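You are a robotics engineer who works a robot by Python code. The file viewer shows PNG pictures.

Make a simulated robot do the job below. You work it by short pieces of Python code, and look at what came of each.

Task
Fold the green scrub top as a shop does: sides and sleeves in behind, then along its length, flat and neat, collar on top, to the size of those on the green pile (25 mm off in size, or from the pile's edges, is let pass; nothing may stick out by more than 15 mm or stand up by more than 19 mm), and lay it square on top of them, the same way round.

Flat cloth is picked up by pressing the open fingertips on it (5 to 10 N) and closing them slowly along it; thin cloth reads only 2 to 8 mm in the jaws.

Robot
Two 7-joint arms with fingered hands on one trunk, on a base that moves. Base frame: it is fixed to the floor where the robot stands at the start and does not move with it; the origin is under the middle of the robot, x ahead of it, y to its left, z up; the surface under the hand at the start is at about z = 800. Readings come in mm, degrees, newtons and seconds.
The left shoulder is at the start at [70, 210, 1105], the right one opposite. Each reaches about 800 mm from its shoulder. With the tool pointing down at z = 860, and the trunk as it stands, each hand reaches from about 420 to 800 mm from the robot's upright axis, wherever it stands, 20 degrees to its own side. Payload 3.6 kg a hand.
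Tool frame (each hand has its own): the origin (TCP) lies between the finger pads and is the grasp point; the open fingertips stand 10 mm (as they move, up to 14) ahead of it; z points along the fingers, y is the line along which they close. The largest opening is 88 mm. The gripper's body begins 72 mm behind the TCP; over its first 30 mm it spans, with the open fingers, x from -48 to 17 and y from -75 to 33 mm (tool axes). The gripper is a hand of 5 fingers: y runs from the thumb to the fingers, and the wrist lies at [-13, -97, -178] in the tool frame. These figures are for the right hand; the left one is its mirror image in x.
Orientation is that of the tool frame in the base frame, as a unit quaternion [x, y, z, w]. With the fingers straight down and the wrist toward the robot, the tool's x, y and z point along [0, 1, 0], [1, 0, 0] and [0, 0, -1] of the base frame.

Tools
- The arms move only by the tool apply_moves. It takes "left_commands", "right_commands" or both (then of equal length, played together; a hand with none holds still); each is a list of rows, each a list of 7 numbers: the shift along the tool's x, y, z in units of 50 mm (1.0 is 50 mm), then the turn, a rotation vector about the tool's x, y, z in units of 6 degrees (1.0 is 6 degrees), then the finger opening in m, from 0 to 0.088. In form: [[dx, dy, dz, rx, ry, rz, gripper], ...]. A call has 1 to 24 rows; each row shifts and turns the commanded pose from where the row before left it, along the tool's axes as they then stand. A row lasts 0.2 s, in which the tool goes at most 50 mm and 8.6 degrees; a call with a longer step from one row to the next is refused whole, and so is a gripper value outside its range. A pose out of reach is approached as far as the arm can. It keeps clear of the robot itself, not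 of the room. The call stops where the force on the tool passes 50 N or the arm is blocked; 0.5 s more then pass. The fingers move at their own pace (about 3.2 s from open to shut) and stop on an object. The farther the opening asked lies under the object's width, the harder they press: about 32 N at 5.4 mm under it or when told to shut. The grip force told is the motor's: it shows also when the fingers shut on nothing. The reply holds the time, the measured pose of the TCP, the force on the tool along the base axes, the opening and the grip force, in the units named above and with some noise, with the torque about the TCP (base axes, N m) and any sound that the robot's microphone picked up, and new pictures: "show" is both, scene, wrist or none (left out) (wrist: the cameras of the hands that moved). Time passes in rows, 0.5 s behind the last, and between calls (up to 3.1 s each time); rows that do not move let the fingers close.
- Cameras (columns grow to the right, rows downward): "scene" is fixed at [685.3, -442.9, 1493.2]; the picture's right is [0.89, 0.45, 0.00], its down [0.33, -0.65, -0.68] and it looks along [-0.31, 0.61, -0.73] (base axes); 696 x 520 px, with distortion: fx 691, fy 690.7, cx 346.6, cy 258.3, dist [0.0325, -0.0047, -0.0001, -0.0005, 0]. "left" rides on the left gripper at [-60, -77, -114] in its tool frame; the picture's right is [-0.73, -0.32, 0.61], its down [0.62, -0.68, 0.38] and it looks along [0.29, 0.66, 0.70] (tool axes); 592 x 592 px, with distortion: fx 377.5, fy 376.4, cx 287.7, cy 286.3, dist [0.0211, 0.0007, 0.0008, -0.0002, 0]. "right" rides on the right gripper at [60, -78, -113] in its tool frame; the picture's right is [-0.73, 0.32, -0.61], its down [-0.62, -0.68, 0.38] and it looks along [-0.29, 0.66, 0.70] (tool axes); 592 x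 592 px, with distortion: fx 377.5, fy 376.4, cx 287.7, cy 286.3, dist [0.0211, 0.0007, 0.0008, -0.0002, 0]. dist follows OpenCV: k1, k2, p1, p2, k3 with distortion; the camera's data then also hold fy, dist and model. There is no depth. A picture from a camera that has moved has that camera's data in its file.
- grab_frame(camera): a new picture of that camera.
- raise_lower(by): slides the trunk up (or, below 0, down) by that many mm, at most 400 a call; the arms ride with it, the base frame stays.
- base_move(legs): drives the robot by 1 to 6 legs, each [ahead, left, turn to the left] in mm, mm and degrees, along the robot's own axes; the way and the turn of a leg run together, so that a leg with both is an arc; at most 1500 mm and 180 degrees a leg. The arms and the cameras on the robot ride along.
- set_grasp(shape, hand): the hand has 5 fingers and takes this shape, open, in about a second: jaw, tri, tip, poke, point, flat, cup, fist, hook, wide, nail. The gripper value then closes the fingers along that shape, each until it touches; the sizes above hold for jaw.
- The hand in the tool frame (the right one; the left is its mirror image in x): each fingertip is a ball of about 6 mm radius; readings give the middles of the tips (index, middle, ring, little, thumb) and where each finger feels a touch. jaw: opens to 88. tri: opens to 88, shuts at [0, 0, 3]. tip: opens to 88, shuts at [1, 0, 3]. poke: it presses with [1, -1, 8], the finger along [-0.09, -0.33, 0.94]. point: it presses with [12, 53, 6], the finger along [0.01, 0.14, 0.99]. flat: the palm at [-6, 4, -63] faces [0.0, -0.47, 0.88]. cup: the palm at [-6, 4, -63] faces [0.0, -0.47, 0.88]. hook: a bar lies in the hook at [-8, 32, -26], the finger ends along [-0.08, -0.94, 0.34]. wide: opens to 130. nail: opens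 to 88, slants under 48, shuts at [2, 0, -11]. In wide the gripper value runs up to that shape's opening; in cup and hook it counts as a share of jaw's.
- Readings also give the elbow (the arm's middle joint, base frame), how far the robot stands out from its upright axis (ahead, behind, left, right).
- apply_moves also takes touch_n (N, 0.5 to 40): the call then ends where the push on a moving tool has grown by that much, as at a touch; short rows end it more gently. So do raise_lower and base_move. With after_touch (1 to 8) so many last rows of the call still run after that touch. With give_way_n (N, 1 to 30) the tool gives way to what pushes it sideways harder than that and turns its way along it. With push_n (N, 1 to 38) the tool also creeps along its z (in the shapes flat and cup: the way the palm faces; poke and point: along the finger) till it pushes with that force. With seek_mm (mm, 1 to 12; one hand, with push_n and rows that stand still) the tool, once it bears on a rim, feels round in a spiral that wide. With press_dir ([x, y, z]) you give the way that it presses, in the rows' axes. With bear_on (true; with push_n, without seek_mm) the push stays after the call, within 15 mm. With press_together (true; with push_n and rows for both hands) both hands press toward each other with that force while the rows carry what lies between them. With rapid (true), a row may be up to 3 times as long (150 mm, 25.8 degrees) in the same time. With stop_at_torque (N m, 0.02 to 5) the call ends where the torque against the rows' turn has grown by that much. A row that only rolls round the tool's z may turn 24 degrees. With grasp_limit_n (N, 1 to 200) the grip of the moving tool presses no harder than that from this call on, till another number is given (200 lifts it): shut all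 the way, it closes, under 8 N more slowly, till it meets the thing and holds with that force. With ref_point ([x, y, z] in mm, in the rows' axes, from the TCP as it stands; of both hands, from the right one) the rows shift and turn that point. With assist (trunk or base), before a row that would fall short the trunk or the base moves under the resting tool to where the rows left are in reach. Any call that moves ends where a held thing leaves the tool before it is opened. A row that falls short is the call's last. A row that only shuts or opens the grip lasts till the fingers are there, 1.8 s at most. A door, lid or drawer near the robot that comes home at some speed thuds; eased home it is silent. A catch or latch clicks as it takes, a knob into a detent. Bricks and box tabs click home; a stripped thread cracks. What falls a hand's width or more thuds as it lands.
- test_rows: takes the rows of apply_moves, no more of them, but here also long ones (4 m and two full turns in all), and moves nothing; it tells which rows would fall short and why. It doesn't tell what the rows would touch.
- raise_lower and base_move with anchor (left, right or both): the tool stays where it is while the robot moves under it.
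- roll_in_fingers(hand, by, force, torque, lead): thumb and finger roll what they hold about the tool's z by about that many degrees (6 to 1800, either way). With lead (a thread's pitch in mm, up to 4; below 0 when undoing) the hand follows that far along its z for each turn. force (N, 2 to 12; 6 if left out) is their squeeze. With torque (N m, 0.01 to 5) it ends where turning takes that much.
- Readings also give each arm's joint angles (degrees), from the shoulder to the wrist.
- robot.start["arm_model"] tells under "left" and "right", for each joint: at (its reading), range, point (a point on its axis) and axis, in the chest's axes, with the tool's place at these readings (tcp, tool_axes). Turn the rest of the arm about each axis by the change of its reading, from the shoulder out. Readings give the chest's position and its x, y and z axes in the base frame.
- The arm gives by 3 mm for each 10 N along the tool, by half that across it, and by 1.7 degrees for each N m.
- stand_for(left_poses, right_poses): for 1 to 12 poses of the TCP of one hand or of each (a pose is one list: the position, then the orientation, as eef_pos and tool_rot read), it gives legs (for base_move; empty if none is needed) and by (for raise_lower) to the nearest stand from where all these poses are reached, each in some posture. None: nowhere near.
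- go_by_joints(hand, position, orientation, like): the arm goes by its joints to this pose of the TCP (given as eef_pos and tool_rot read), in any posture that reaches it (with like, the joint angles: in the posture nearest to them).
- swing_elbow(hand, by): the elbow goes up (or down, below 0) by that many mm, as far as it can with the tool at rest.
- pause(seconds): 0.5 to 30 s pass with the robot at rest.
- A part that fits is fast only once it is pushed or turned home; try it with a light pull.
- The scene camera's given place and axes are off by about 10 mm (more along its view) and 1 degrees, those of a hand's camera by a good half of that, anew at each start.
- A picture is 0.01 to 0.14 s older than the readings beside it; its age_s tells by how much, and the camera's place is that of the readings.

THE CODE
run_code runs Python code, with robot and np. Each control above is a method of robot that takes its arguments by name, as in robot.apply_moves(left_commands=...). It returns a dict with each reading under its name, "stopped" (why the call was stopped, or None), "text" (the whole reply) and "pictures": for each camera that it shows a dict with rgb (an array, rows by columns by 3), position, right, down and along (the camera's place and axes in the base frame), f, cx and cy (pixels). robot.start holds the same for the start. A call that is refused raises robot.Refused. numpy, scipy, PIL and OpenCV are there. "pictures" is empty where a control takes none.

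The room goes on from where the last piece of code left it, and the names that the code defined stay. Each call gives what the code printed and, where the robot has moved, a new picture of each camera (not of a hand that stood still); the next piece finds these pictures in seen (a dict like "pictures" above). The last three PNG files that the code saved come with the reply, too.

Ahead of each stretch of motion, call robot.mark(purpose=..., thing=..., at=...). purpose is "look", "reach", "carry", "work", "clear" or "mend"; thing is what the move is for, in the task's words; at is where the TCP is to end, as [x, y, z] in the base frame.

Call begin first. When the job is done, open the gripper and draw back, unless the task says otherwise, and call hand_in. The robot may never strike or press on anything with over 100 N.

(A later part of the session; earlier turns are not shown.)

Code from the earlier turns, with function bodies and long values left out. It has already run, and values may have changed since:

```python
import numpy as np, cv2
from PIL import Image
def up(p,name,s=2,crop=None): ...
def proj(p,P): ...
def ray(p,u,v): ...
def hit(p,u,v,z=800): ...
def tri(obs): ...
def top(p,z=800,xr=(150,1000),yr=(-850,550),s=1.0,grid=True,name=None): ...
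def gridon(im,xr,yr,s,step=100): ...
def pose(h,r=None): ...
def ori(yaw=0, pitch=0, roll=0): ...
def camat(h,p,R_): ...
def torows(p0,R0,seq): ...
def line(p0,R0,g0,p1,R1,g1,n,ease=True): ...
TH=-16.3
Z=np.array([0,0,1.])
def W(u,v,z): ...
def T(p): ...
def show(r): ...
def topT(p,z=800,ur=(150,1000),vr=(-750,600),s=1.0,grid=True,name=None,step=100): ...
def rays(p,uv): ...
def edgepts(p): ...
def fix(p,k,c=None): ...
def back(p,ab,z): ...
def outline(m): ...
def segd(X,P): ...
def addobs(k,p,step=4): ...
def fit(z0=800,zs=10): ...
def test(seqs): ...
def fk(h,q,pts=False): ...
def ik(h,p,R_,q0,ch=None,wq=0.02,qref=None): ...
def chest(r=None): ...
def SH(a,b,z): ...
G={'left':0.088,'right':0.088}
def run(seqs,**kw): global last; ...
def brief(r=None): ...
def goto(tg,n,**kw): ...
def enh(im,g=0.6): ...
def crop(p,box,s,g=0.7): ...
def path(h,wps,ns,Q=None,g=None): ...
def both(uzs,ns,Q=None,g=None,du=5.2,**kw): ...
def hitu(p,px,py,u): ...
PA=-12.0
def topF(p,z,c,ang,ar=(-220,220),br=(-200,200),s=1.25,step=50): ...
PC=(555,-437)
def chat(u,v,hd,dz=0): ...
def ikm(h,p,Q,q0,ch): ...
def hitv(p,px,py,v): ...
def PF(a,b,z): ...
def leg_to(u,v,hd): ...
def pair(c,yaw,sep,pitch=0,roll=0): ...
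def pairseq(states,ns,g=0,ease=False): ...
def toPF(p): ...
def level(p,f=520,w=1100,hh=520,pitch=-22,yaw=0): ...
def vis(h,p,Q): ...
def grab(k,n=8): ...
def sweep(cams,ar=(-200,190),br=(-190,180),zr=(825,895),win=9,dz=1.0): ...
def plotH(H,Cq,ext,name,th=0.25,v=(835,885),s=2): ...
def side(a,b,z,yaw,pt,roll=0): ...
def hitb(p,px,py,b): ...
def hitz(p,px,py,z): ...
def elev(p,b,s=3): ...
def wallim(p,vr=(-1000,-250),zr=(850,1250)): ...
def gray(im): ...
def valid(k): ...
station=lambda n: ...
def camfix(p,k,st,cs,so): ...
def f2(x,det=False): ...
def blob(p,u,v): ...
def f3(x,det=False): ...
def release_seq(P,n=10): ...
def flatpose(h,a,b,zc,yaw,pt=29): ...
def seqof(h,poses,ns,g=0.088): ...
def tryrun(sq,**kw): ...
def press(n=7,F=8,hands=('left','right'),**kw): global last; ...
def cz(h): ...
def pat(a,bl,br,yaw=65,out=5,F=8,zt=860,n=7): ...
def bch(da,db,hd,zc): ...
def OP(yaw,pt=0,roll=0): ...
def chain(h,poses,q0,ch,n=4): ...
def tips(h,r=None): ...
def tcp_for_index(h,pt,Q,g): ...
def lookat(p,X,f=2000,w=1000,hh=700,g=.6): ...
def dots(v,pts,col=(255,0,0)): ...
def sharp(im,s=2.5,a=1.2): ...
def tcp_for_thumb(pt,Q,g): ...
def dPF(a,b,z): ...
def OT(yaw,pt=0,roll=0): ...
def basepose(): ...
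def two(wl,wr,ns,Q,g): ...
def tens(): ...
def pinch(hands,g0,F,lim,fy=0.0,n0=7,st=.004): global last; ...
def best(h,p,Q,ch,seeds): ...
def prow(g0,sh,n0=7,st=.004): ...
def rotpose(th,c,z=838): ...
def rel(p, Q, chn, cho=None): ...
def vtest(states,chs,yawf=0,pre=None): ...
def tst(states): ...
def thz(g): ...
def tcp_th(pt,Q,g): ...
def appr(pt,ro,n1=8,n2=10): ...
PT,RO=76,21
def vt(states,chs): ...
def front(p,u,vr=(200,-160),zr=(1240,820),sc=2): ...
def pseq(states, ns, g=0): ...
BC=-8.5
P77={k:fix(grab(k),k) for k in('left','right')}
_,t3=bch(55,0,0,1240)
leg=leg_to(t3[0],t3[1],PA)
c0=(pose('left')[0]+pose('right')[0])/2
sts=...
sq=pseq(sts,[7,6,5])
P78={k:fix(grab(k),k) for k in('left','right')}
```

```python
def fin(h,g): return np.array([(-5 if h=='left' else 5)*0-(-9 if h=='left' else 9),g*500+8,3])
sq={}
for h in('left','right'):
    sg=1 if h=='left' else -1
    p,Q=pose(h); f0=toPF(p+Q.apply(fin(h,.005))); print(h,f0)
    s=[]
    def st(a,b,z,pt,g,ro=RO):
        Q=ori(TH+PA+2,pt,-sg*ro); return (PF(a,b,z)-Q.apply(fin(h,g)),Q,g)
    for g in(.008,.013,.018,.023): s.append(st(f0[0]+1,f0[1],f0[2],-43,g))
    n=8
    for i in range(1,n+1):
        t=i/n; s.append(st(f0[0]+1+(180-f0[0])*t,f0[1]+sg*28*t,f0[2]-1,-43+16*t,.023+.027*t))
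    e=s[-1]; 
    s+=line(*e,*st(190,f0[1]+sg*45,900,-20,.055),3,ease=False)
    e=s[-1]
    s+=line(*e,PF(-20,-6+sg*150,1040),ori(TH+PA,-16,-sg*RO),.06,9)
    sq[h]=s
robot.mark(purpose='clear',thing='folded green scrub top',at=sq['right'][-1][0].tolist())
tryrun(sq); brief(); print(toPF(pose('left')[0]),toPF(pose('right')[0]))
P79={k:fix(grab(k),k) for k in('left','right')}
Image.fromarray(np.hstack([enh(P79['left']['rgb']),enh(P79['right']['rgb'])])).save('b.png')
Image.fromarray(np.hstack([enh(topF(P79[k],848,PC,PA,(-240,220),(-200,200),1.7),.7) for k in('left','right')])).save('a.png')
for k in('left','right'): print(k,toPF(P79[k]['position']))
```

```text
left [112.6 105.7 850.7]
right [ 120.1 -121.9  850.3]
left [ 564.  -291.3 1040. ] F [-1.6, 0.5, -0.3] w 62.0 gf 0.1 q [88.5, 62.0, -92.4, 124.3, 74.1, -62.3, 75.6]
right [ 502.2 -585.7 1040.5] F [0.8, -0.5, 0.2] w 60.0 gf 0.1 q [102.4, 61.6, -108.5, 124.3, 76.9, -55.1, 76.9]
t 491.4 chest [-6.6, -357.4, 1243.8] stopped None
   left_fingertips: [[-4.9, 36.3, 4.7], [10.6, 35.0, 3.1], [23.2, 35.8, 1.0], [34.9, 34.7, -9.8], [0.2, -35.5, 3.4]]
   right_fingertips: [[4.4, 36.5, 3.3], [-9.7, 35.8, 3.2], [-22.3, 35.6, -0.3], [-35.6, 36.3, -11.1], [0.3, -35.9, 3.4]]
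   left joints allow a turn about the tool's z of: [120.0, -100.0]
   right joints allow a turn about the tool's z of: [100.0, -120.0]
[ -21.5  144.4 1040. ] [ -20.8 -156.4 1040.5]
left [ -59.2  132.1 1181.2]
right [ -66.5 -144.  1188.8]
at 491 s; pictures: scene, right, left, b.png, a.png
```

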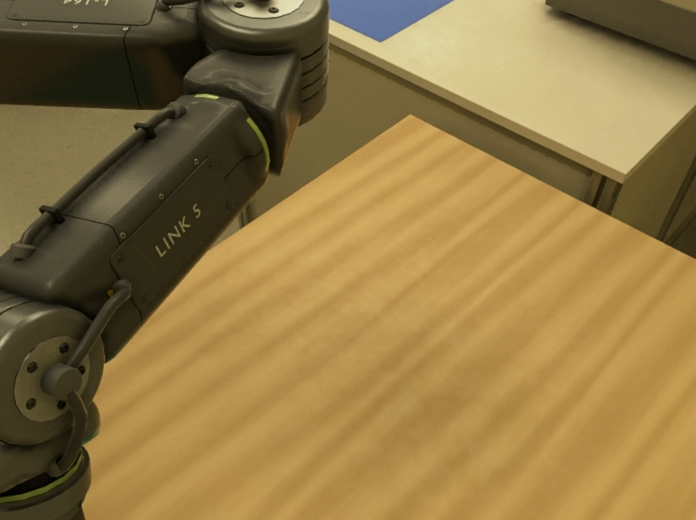

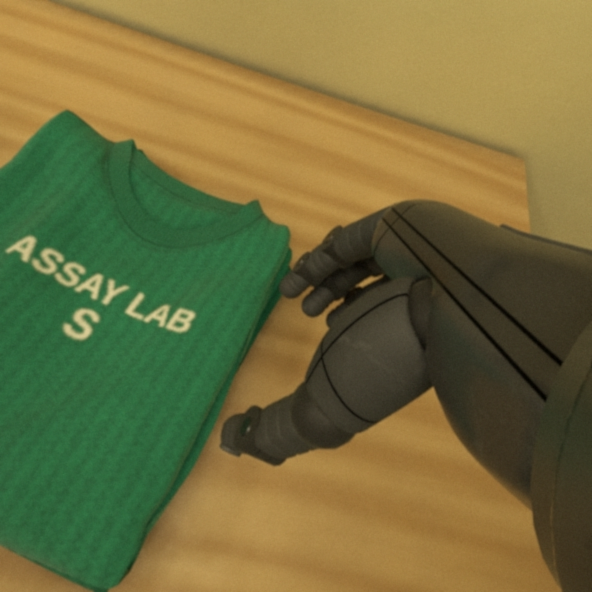

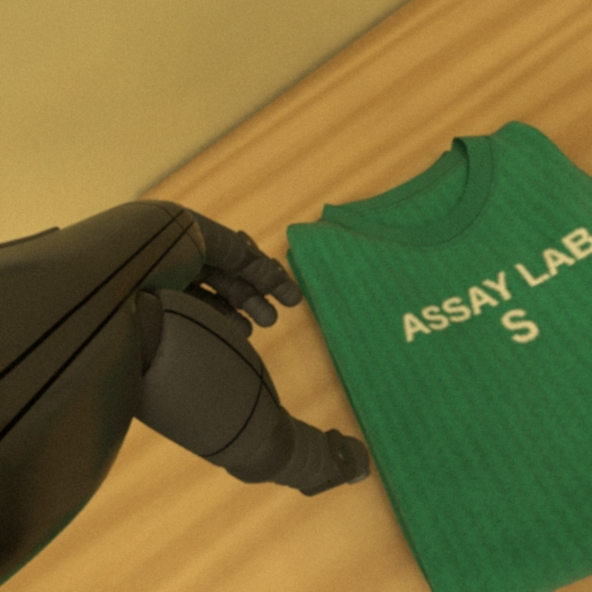

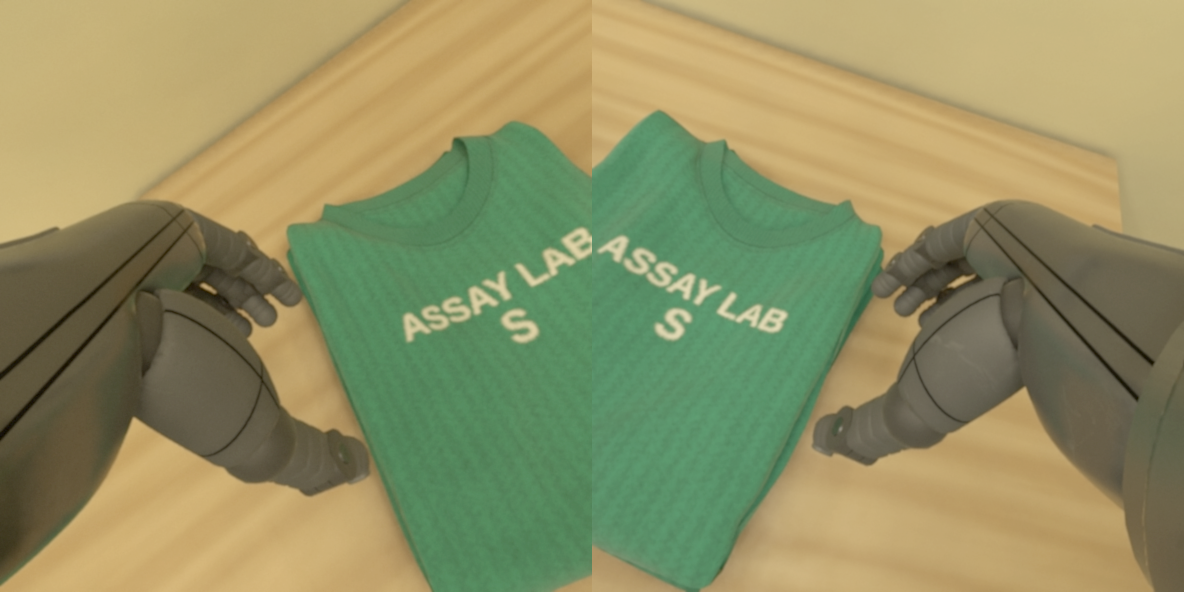

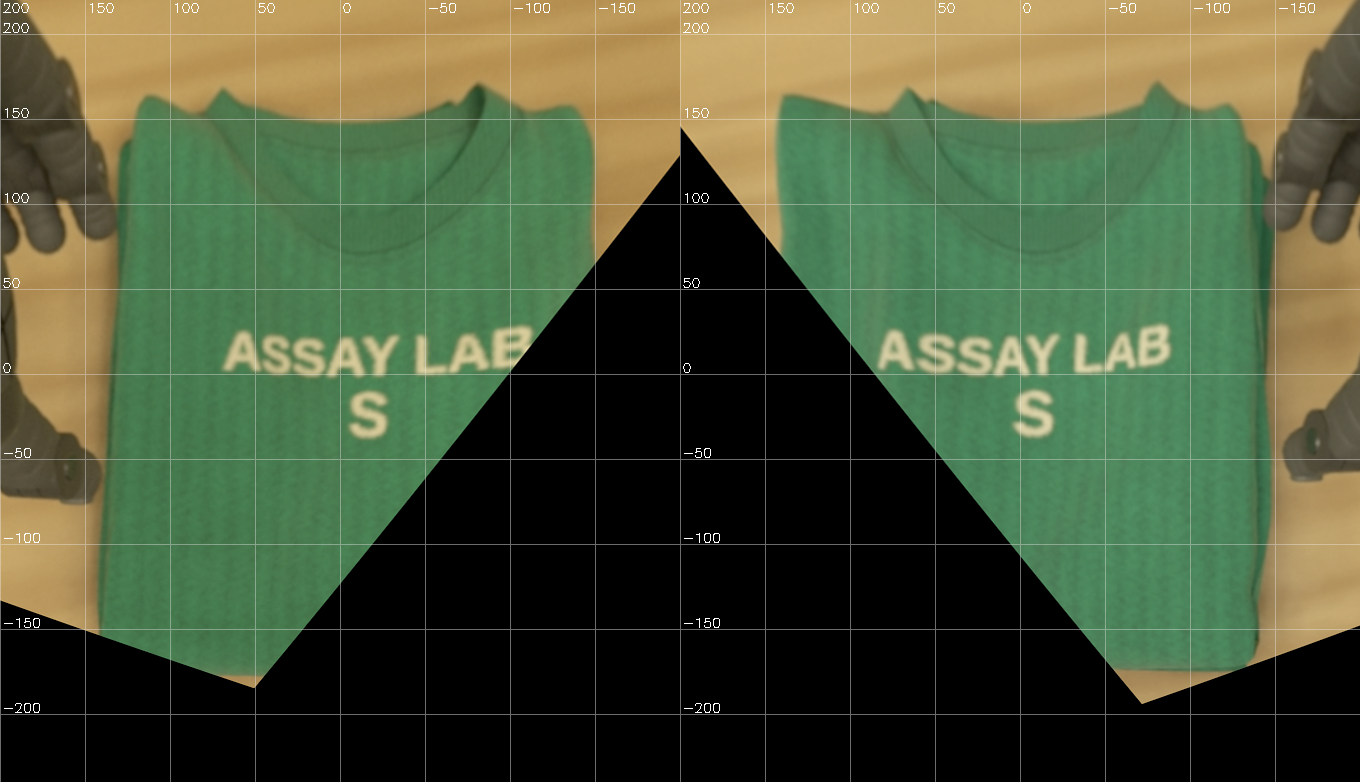

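```python
def rect(p,z,ar,br,s=1.0):
    A,B=np.meshgrid(np.arange(ar[1],ar[0],-1/s),np.arange(br[1],br[0],-1/s),indexing='ij')
    X=PF(0,0,z)+A[...,None]*dPF(1,0,0)+B[...,None]*dPF(0,1,0)
    uv=np.nan_to_num(proj(p,X),nan=-10).astype(np.float32)
    g=p['f32'][...,1]+p['f32'][...,0]*.5+p['f32'][...,2]*.5
    im=cv2.remap(np.log(g+5),uv[...,0],uv[...,1],cv2.INTER_CUBIC)
    ok=(uv[...,0]>2)&(uv[...,0]<p['rgb'].shape[1]-3)&(uv[...,1]>2)&(uv[...,1]<p['rgb'].shape[0]-3)
    return im,ok
def sweep(p1,p2,ar=(-200,200),br=(-170,170),zs=np.arange(815,900,1.),win=7,das=(0,)):
    S=[]
    gb=lambda x,s:cv2.GaussianBlur(x,(0,0),s)
    for z in zs:
        a,o1=rect(p1,z,ar,br); best_=None
        a=gb(a,.8)-gb(a,4); a=a/np.sqrt(gb(a*a,4)+1e-6)
        for da in das:
            b,o2=rect(p2,z,(ar[0]+da,ar[1]+da),br); b=b[:a.shape[0]]
            b=gb(b,.8)-gb(b,4); b=b/np.sqrt(gb(b*b,4)+1e-6)
            c=gb(a*b*(o1&o2),win); best_=c if best_ is None else np.maximum(best_,c)
        S.append(best_)
    S=np.array(S); return zs[S.argmax(0)],S.max(0)
for da in(-4,-3,-2,-1,0,1,2,3,4):
    H,C=sweep(P79['left'],P79['right'],zs=np.arange(835,890,2.),das=(da,)); print(da,C[80:250,100:240].mean())
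```

```text
-4 0.34145302
-3 0.35614946
-2 0.40603834
-1 0.49270308
0 0.57159394
1 0.5706501
2 0.4906522
3 0.40971023
4 0.36029986
at 491 s; pictures: none, as the robot has not moved
```

```python
def showH(H,C,name,ar=(-200,200),br=(-170,170),thr=.25,lo=825,hi=885,s=2.5):
    im=cv2.applyColorMap(np.clip((H-lo)/(hi-lo)*255,0,255).astype(np.uint8),cv2.COLORMAP_JET)[...,::-1].copy(); im[C<thr]=0
    im=cv2.resize(im,None,fx=s,fy=s,interpolation=cv2.INTER_NEAREST)
    for a in range(-175,200,25):
        for b in range(-150,151,25):
            i,j=ar[1]-a,br[1]-b
            if 0<=i<H.shape[0] and C[i,j]>thr: cv2.putText(im,'%d'%(H[i,j]-800),(int(j*s)-10,int(i*s)+5),0,.5,(255,255,255),2); cv2.putText(im,'%d'%(H[i,j]-800),(int(j*s)-10,int(i*s)+5),0,.5,(0,0,0),1)
    im=gridon(im,ar,br,s,50); 
    if name: Image.fromarray(im).save(name)
    return im
H79,C79=sweep(P79['left'],P79['right'],das=(0,1),win=5); showH(H79,C79,'a.png');
Image.fromarray(np.hstack([sharp(crop(P79['left'],(270,100,592,592),2,.6)),sharp(crop(P79['right'],(0,100,322,592),2,.6))])).save('b.png')
```

```text
at 491 s; pictures: a.png, b.png
```

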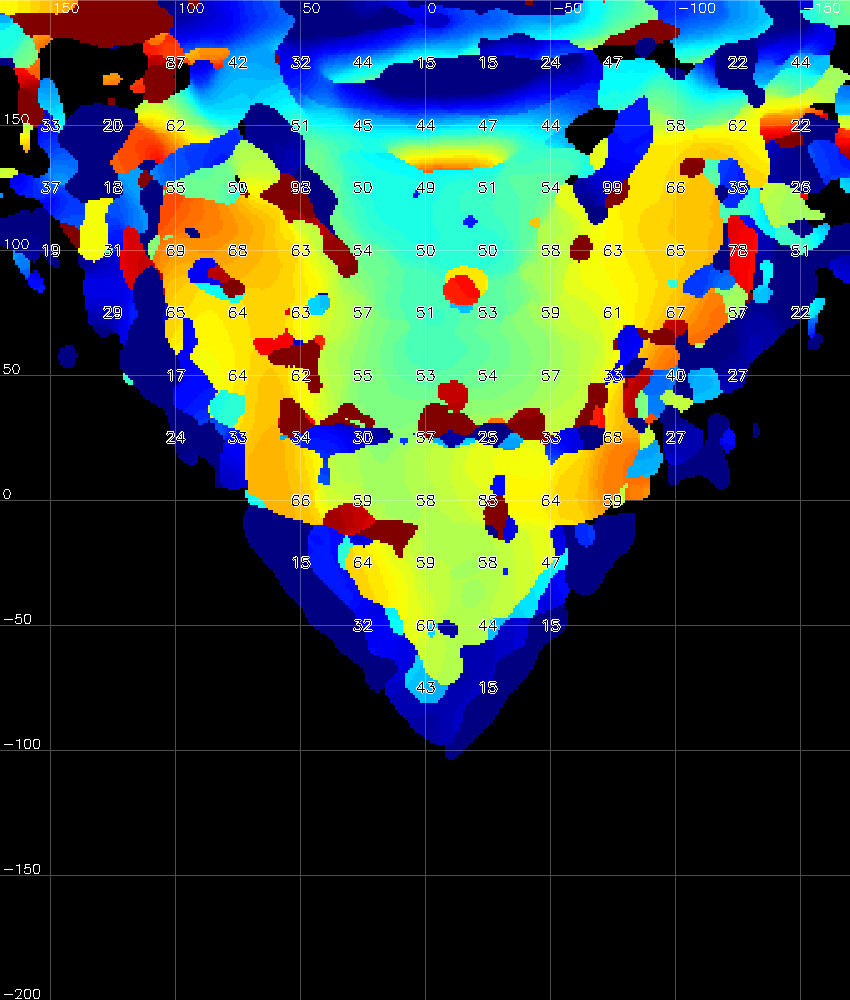

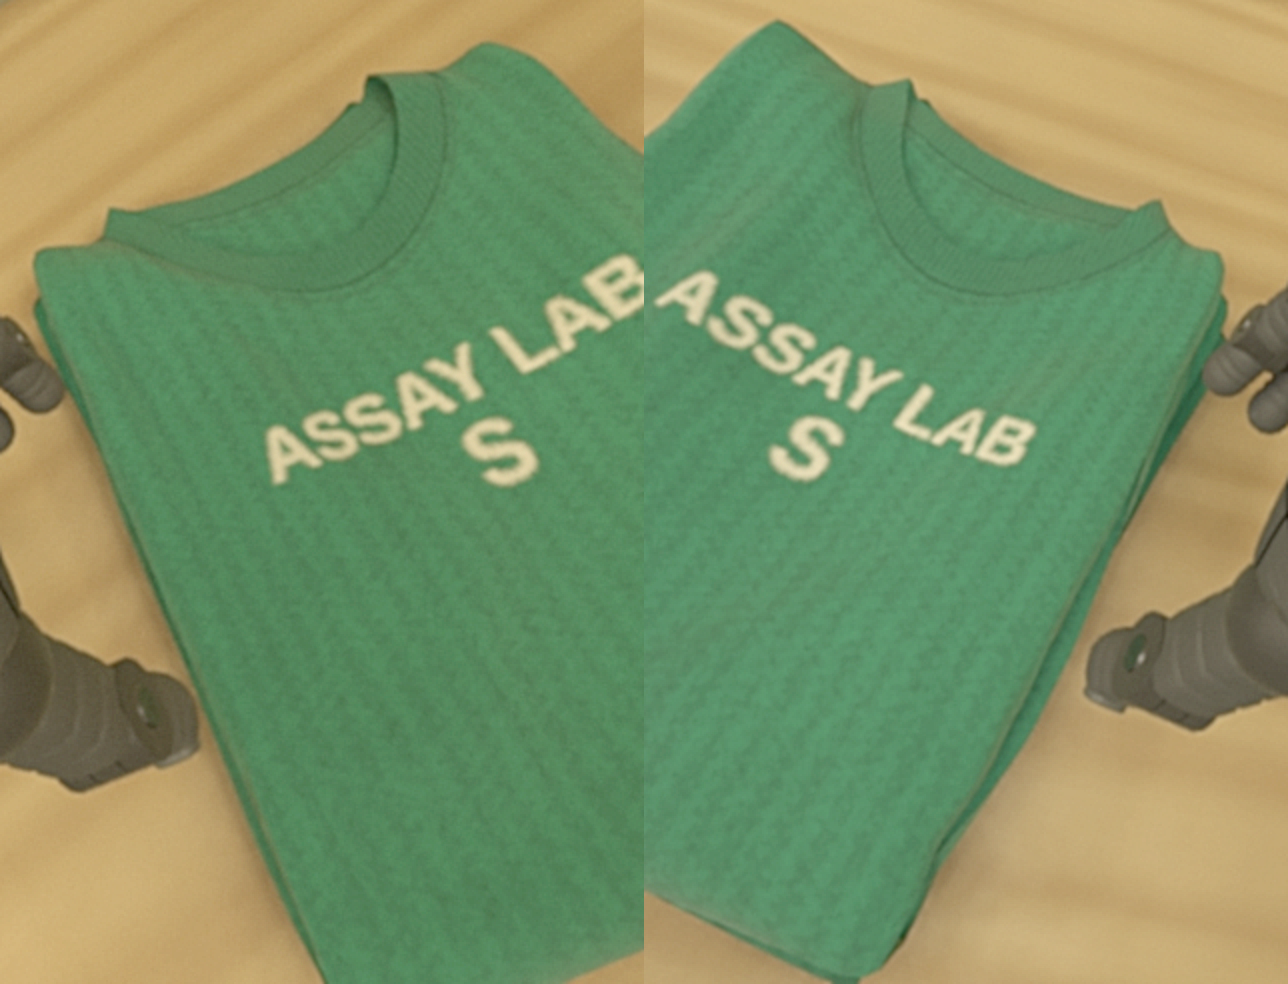

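```python
def tseq(lst):
    sq={h:[(*flatpose(h,a,(bl if h=='left' else br),z,yaw),.06) for a,bl,br,z,yaw in lst] for h in('left','right')}
    return robot.test_rows(**{h+'_commands':torows(*pose(h),sq[h]) for h in sq})['text'].split('\n')[0][:500]
for y0 in(85,75,65):
    print(y0,tseq([(-150,95,-95,920,y0),(-150,90,-90,850,y0),(-150,90,-90,900,y0),(-70,100,-100,850,65),(10,95,-100,850,65),(75,90,-100,850,65),(135,90,-100,850,65)]))
    print(y0,tseq([(135,90,-100,920,65),(135,90,-100,850,65),(75,90,-100,850,65),(10,95,-100,850,65),(-70,100,-100,850,65),(-150,90,-90,850,y0)]))
H77,C77=sweep(P77['left'],P77['right'],das=(0,1),win=5,zs=np.arange(800,860,1.)); showH(H77,C77,'a.png',lo=800,hi=860);
```

```text
85 every row is in reach
85 every row is in reach
75 every row is in reach
75 every row is in reach
65 every row is in reach
65 every row is in reach
at 491 s; pictures: scene, a.png
```

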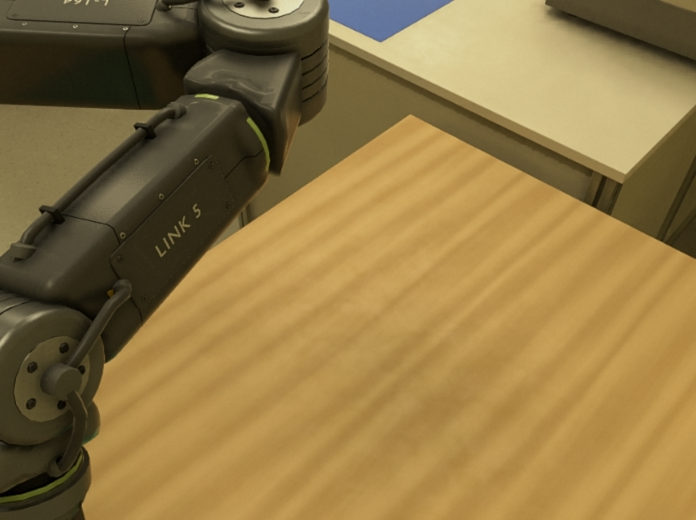

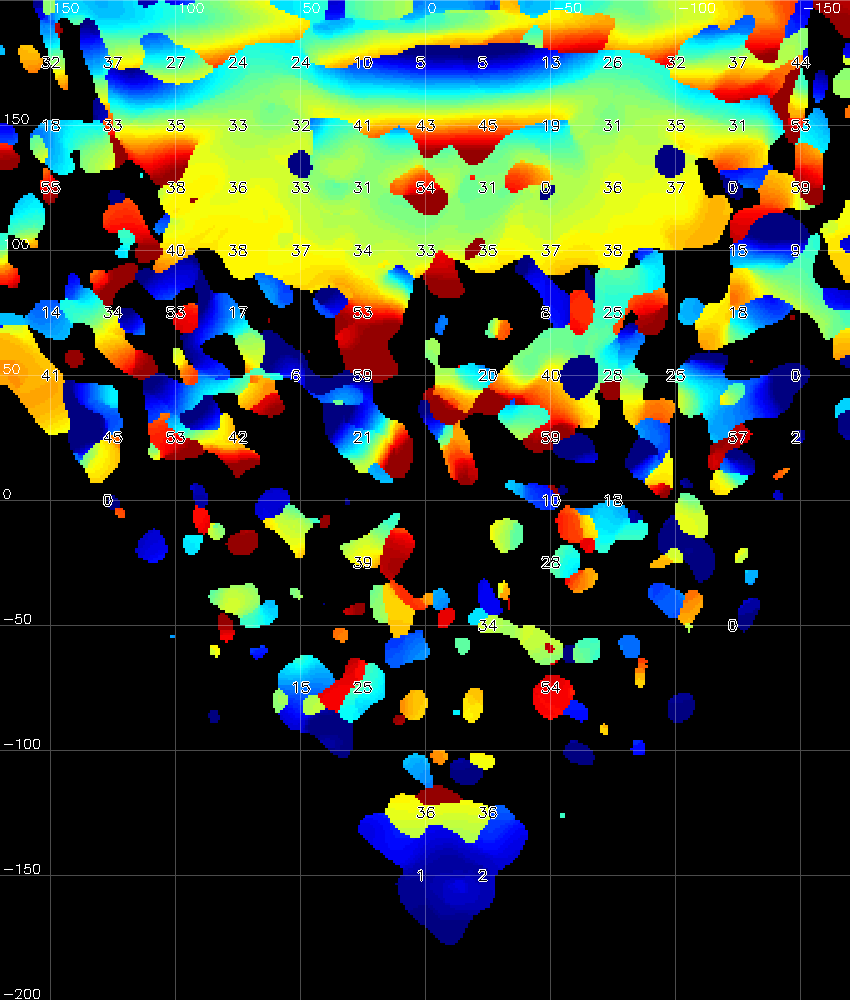

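```python
tg={'left':flatpose('left',-146,96,915,82),'right':flatpose('right',-146,-96,915,82)}
robot.mark(purpose='reach',thing='fold of the green scrub top',at=tg['right'][0].tolist())
for h in('left','right'): last=robot.set_grasp(shape='flat',hand=h)
for h in G: G[h]=.088
sq={h:line(*pose(h),.088,*tg[h],.088,18) for h in tg}
print(min(toPF(p+Q.apply([0,90,-10]))[2] for p,Q,g in sq['left']))
if tryrun({h:sq[h][:9] for h in sq}):
    P80={k:fix(grab(k),k) for k in('left','right')}
    tryrun({h:sq[h][9:] for h in sq})
brief(); print(cz('left'),cz('right'))
P81={k:fix(grab(k),k) for k in('left','right')}
Image.fromarray(np.hstack([enh(P80['left']['rgb']),enh(P80['right']['rgb'])])).save('a.png')
Image.fromarray(np.hstack([enh(P81['left']['rgb']),enh(P81['right']['rgb'])])).save('b.png')
for P_ in(P80,P81):
    for k in('left','right'): print(k,toPF(P_[k]['position']))
```

```text
917.517487633862
left [ 428.7 -297.1  864.5] F [-1.7, 0.2, -1.1] w 0.0 gf 0.2 q [80.9, 59.4, -138.7, 115.6, 33.9, 22.4, 13.5]
right [ 382.1 -512.5  865.2] F [1.1, -0.5, 0.0] w 0.0 gf 0.1 q [73.7, 61.3, -129.4, 116.5, 25.0, 18.5, 21.2]
t 499.7 chest [-7.1, -357.2, 1243.6] stopped None
   left_fingertips: [[-10.4, 81.1, -20.8], [8.8, 89.3, -16.1], [27.1, 81.8, -20.1], [45.8, 62.5, -27.6], [-33.9, 46.9, -39.3]]
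   right_fingertips: [[9.9, 81.2, -21.3], [-9.0, 88.9, -15.9], [-27.6, 81.9, -20.0], [-46.4, 63.0, -30.2], [33.5, 48.0, -40.0]]
   left joints allow a turn about the tool's z of: [230.0, -20.0]
   right joints allow a turn about the tool's z of: [20.0, -230.0]
[-145.7   96.7  914.3] [-146.3  -95.9  915. ]
left [-172.4  173.  1062.2]
right [-179.5 -185.1 1064.6]
left [-224.3  222.   927. ]
right [-230.  -231.2  926.1]
at 500 s; pictures: scene, right, left, a.png, b.png
```

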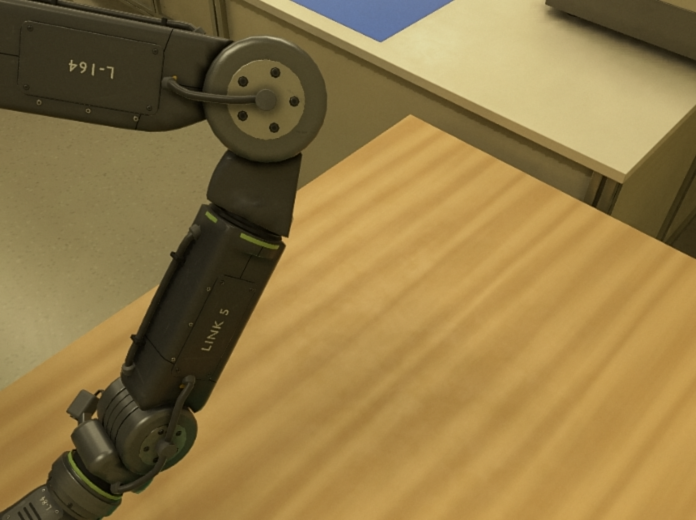

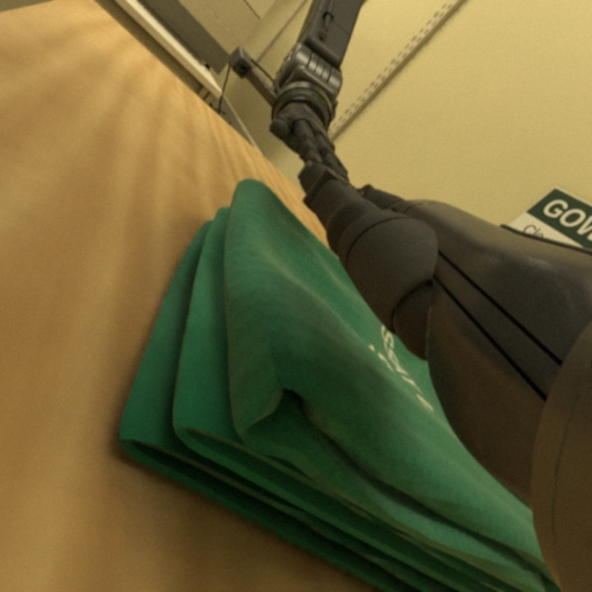

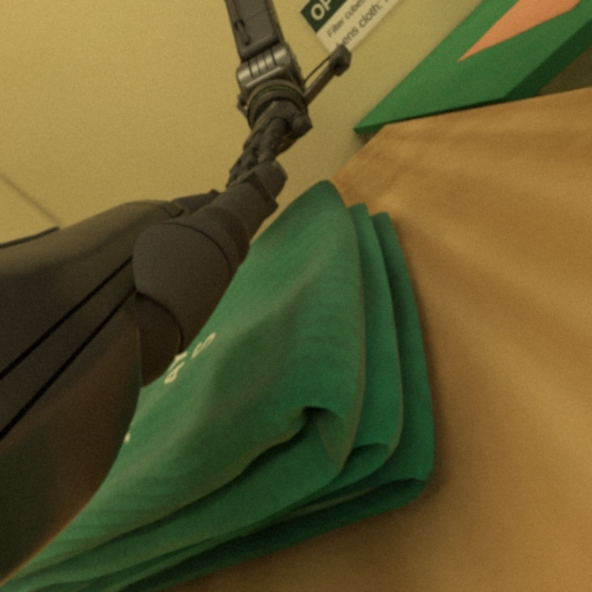

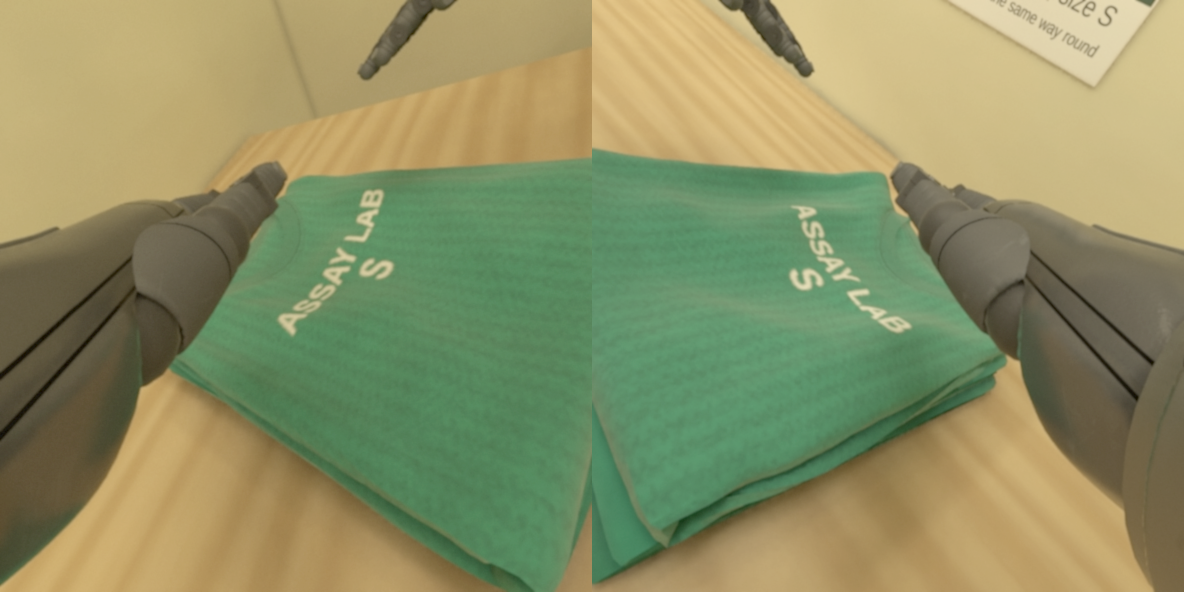

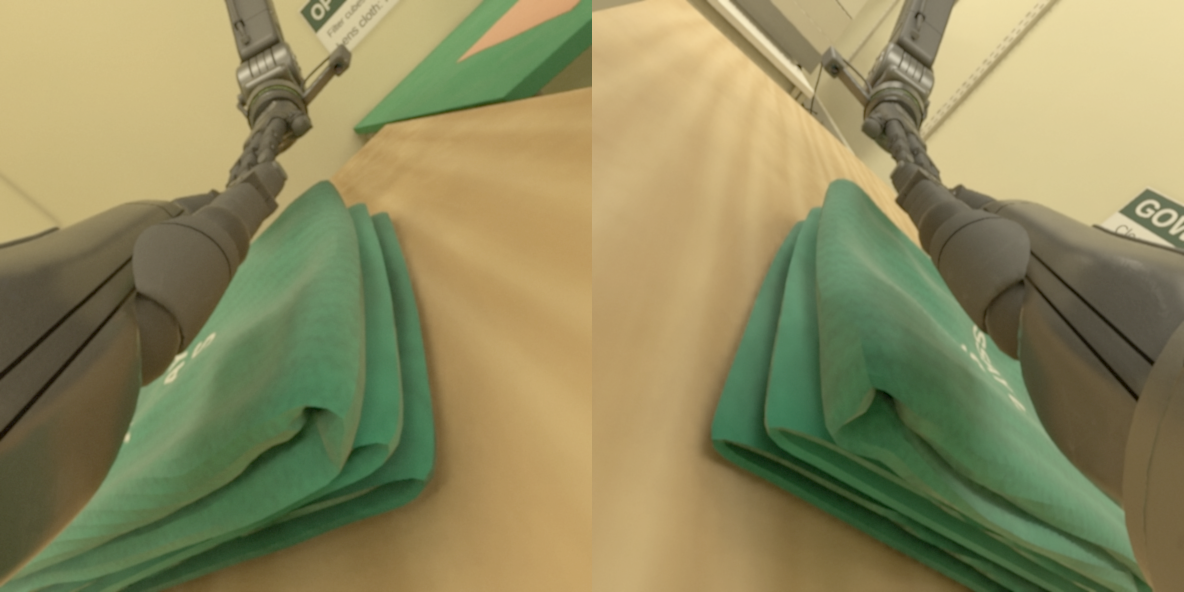

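```python
def elevB(p,b,ar=(-220,200),zr=(790,910),s=3):
    A,Zs=np.meshgrid(np.arange(ar[0],ar[1],1/s),np.arange(zr[1],zr[0],-1/s))
    uv=np.nan_to_num(proj(p,PF(0,b,0)+A[...,None]*dPF(1,0,0)+Zs[...,None]*Z),nan=-10).astype(np.float32)
    im=cv2.remap(enh(p['rgb'],.55),uv[...,0],uv[...,1],cv2.INTER_CUBIC); o_=im.copy()
    for z in range(800,zr[1],20): cv2.line(o_,(0,(zr[1]-z)*s),(im.shape[1],(zr[1]-z)*s),(255,255,255)); cv2.putText(im,str(z),(0,(zr[1]-z)*s),0,.45,(255,255,255))
    for a in range(-200,200,50): cv2.line(o_,((a-ar[0])*s,0),((a-ar[0])*s,im.shape[0]),(255,255,255)); cv2.putText(im,str(a),((a-ar[0])*s,12),0,.45,(255,255,255))
    return cv2.addWeighted(im,.7,o_,.3,0)
Image.fromarray(np.vstack([elevB(P81['left'],128),elevB(P81['right'],-128)])).save('a.png')
a=lookat(P81['left'],PF(-120,60,850),f=800,w=1000,hh=600); b=lookat(P81['right'],PF(-120,-60,850),f=800,w=1000,hh=600)
Image.fromarray(np.vstack([sharp(a['rgb'],3,.7),sharp(b['rgb'],3,.7)])).save('b.png')
ims=[]
for k in('left','right'):
    H,C=sweep(P79[k],P80[k],das=(0,),win=5,zs=np.arange(835,900,1.)); ims.append(showH(H,C,None,s=2))
Image.fromarray(np.hstack(ims)).save('c.png')
```

```text
at 500 s; pictures: a.png, b.png, c.png
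```

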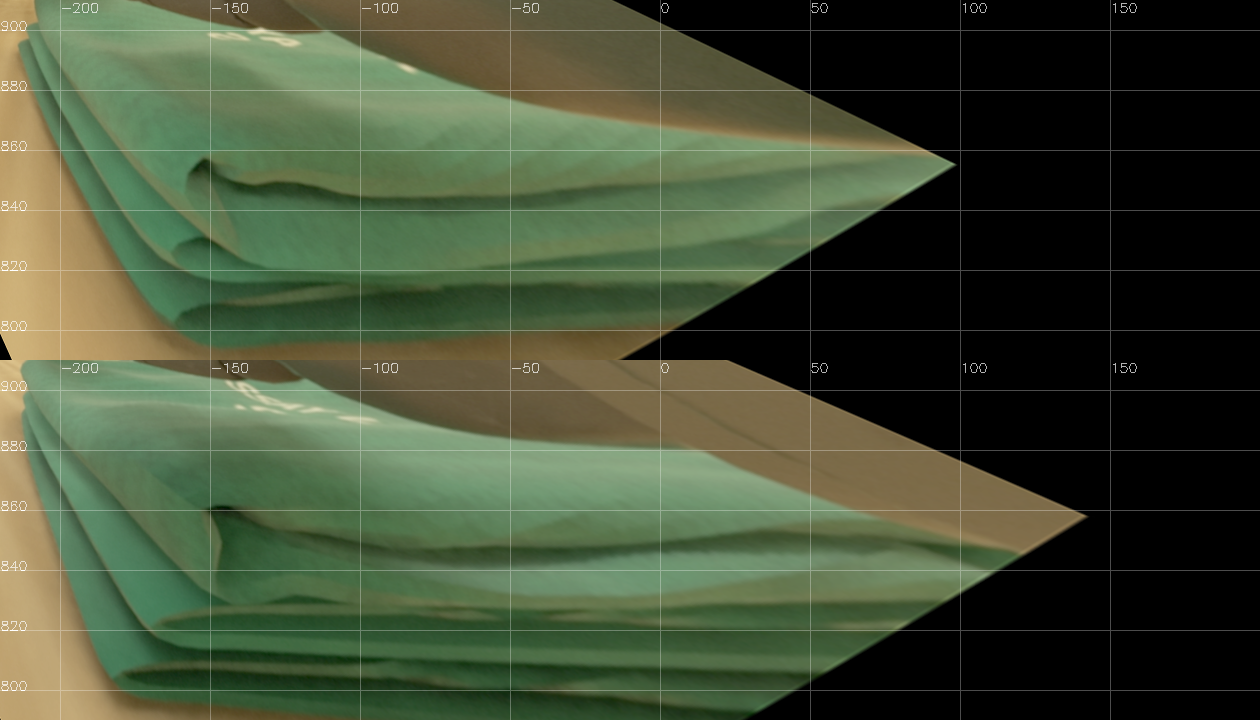

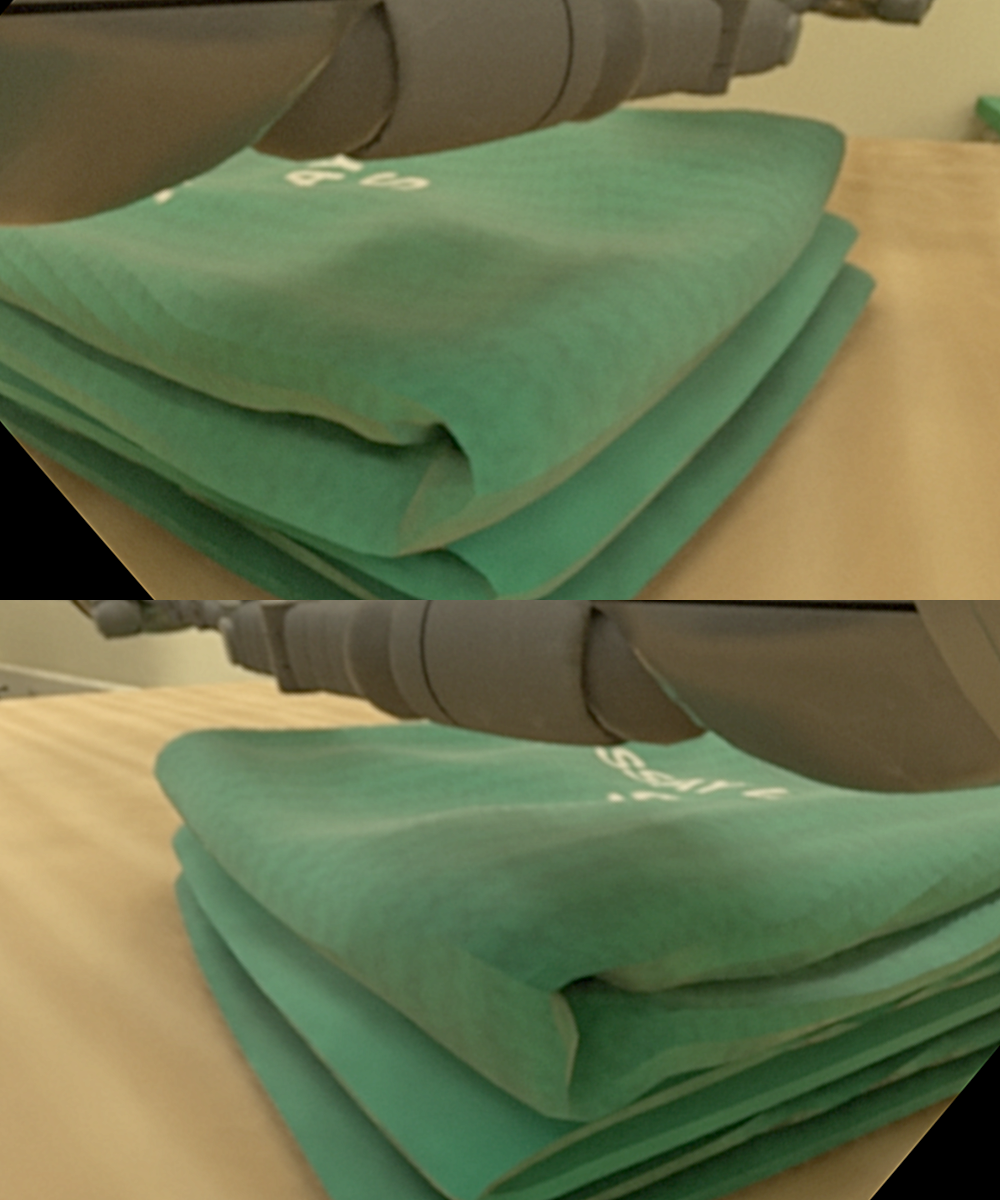

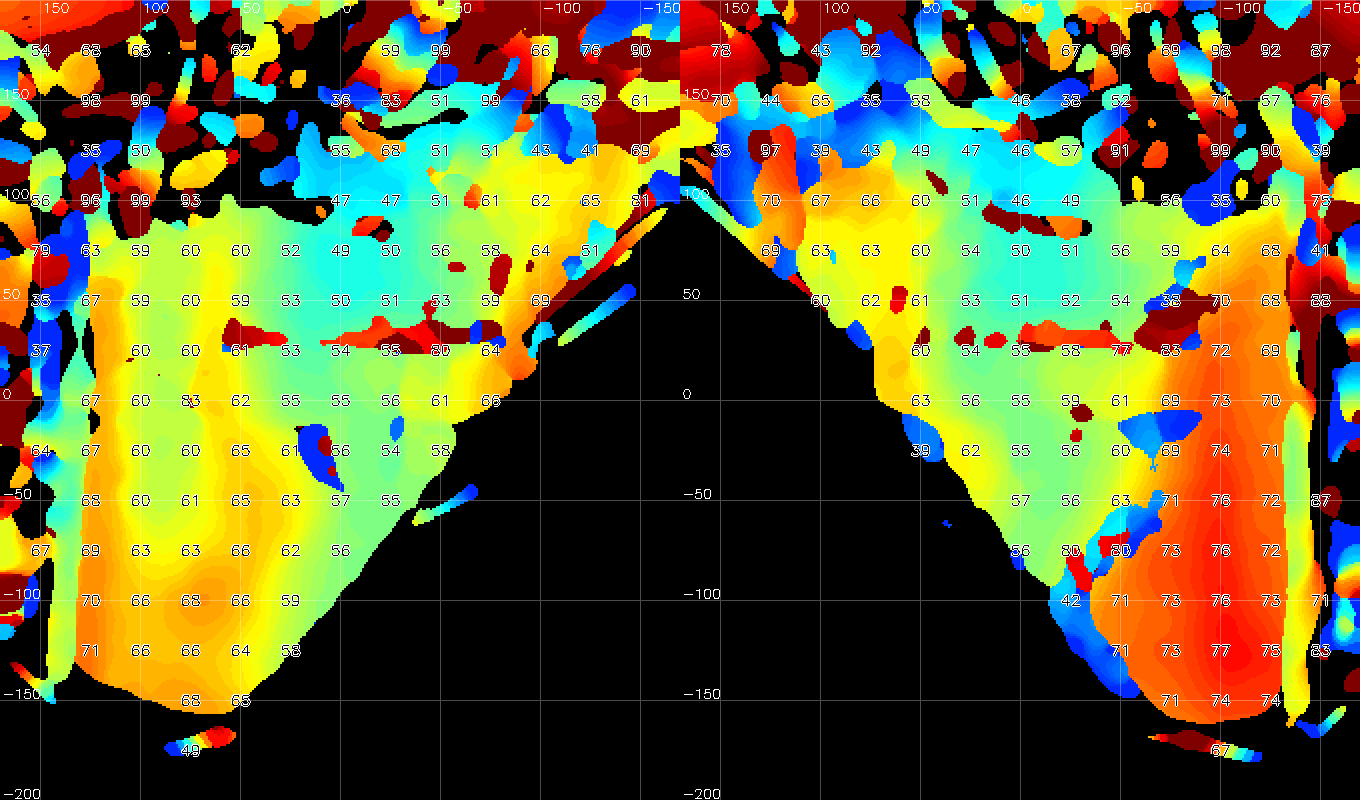

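```python
tg={'left':flatpose('left',-146,92,858,82),'right':flatpose('right',-146,-92,858,82)}
robot.mark(purpose='work',thing='fold of the green scrub top',at=tg['right'][0].tolist())
sq={h:line(*pose(h),.088,*tg[h],.088,7) for h in tg}
if tryrun(sq):
    print(cz('left'),cz('right'),last['left_contact_force'],last['right_contact_force'])
    press(10,12); print(cz('left'),cz('right'),last['left_contact_force'],last['right_contact_force']); brief()
P82={k:fix(grab(k),k) for k in('left','right')}
a=lookat(P82['left'],PF(-120,60,850),f=800,w=1000,hh=600); b=lookat(P82['right'],PF(-120,-60,850),f=800,w=1000,hh=600)
Image.fromarray(np.vstack([sharp(a['rgb'],3,.7),sharp(b['rgb'],3,.7)])).save('b.png')
```

```text
[-146.6   91.6  858.9] [-145.4  -91.8  858.5] [-2.2, 0.0, -0.8] [0.6, -0.7, 0.4]
[-147.    91.8  842.4] [-146.   -92.1  843.9] [-2.8, 0.8, 8.8] [0.7, 0.0, 7.5]
left [ 426.5 -302.3  792.3] F [-2.8, 0.8, 8.8] w 80.4 gf 0.0 q [60.0, 54.4, -124.2, 101.3, 28.4, 26.2, 13.2]
right [ 383.9 -508.5  793.8] F [0.7, 0.0, 7.5] w 80.4 gf 0.1 q [58.6, 54.0, -121.8, 102.1, 27.2, 24.2, 14.2]
t 504.4 chest [-8.8, -356.4, 1243.6] stopped None
   left_mean force: [-2.27, 0.43, 4.4]
   left_fingertips: [[-10.1, 80.9, -22.1], [8.6, 89.8, -17.0], [27.6, 83.7, -21.6], [46.8, 64.6, -32.5], [-35.0, 47.1, -38.7]]
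   right_mean force: [0.88, -0.2, 4.54]
   right_fingertips: [[11.0, 81.1, -21.8], [-9.5, 90.0, -16.5], [-28.1, 82.5, -22.7], [-46.3, 64.6, -33.5], [33.5, 48.0, -40.0]]
   left joints allow a turn about the tool's z of: [220.0, -30.0]
   right joints allow a turn about the tool's z of: [30.0, -220.0]
at 507 s; pictures: scene, right, left, b.png
```

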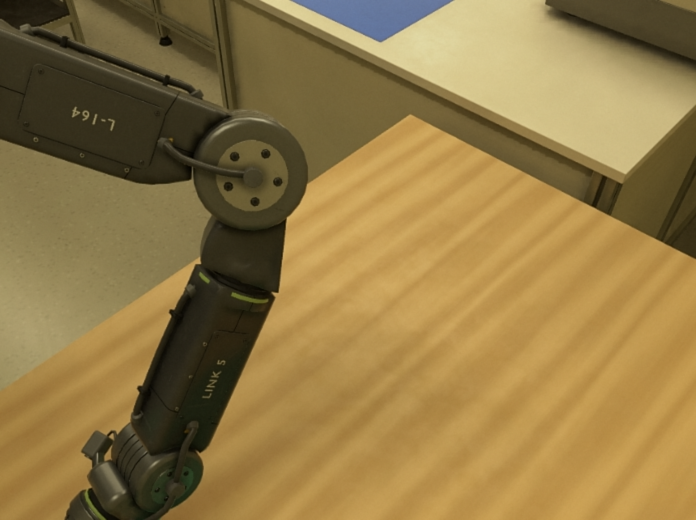

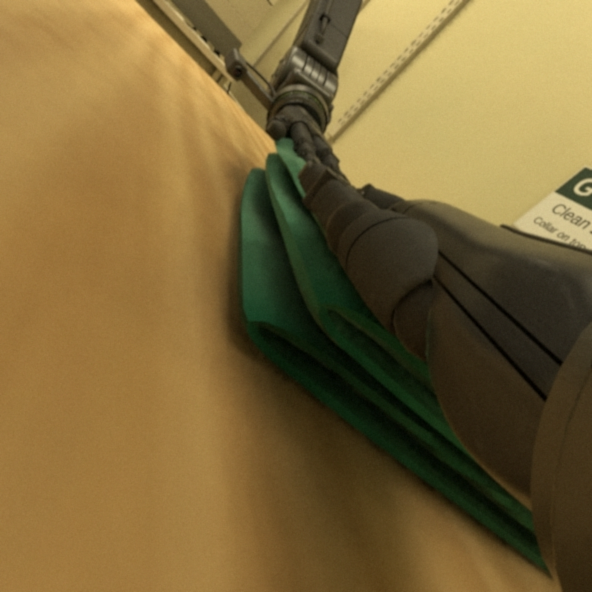

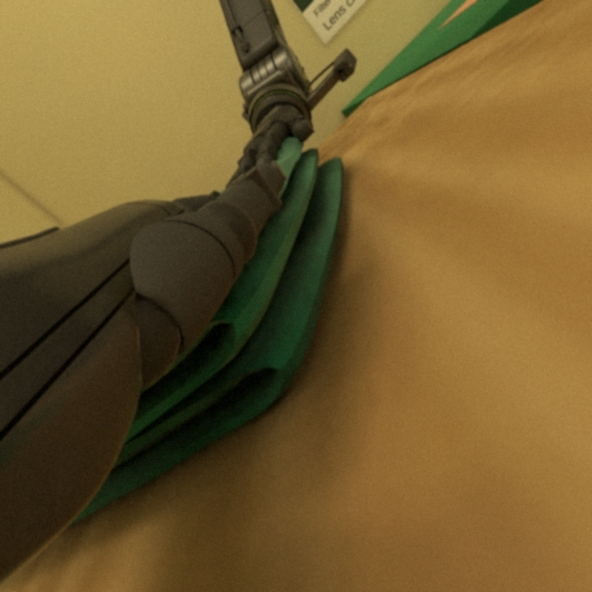

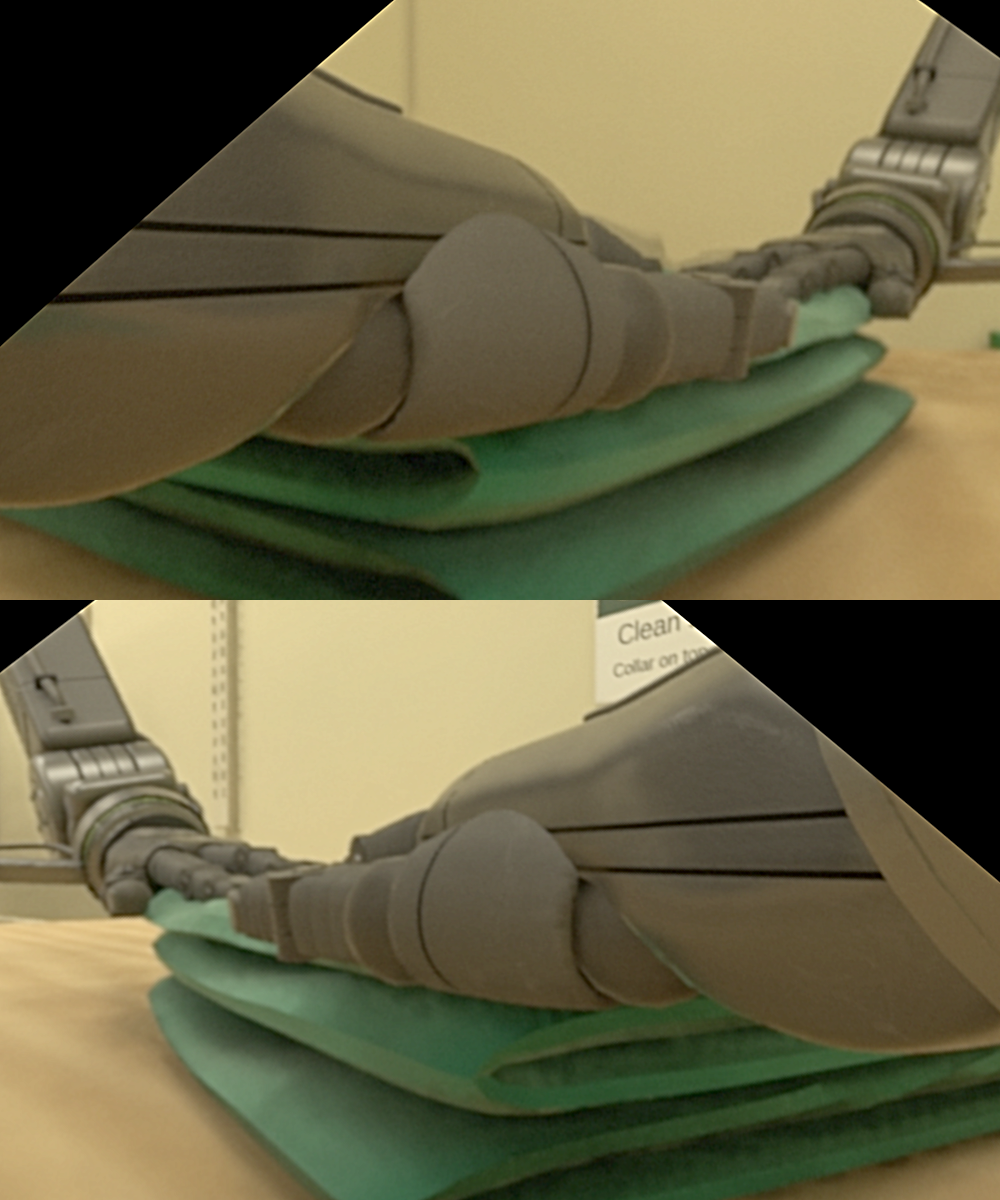

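```python
tg={'left':flatpose('left',-140,96,915,80),'right':flatpose('right',-140,-96,915,80)}
robot.mark(purpose='work',thing='side folds of the green scrub top',at=tg['right'][0].tolist())
sq={h:line(*pose(h),.088,*tg[h],.088,6) for h in tg}
tryrun(sq); print(cz('left'),cz('right'))
P83={k:fix(grab(k),k) for k in('left','right')}
a=lookat(P83['left'],PF(-120,60,850),f=800,w=1000,hh=600); b=lookat(P83['right'],PF(-120,-60,850),f=800,w=1000,hh=600)
Image.fromarray(np.vstack([sharp(a['rgb'],3,.7),sharp(b['rgb'],3,.7)])).save('b.png')
Image.fromarray(np.vstack([elevB(P83['left'],128),elevB(P83['right'],-128)])).save('a.png')
```

```text
[-138.7   94.7  911.6] [-138.9  -94.8  912.2]
at 509 s; pictures: scene, right, left, b.png, a.png
```

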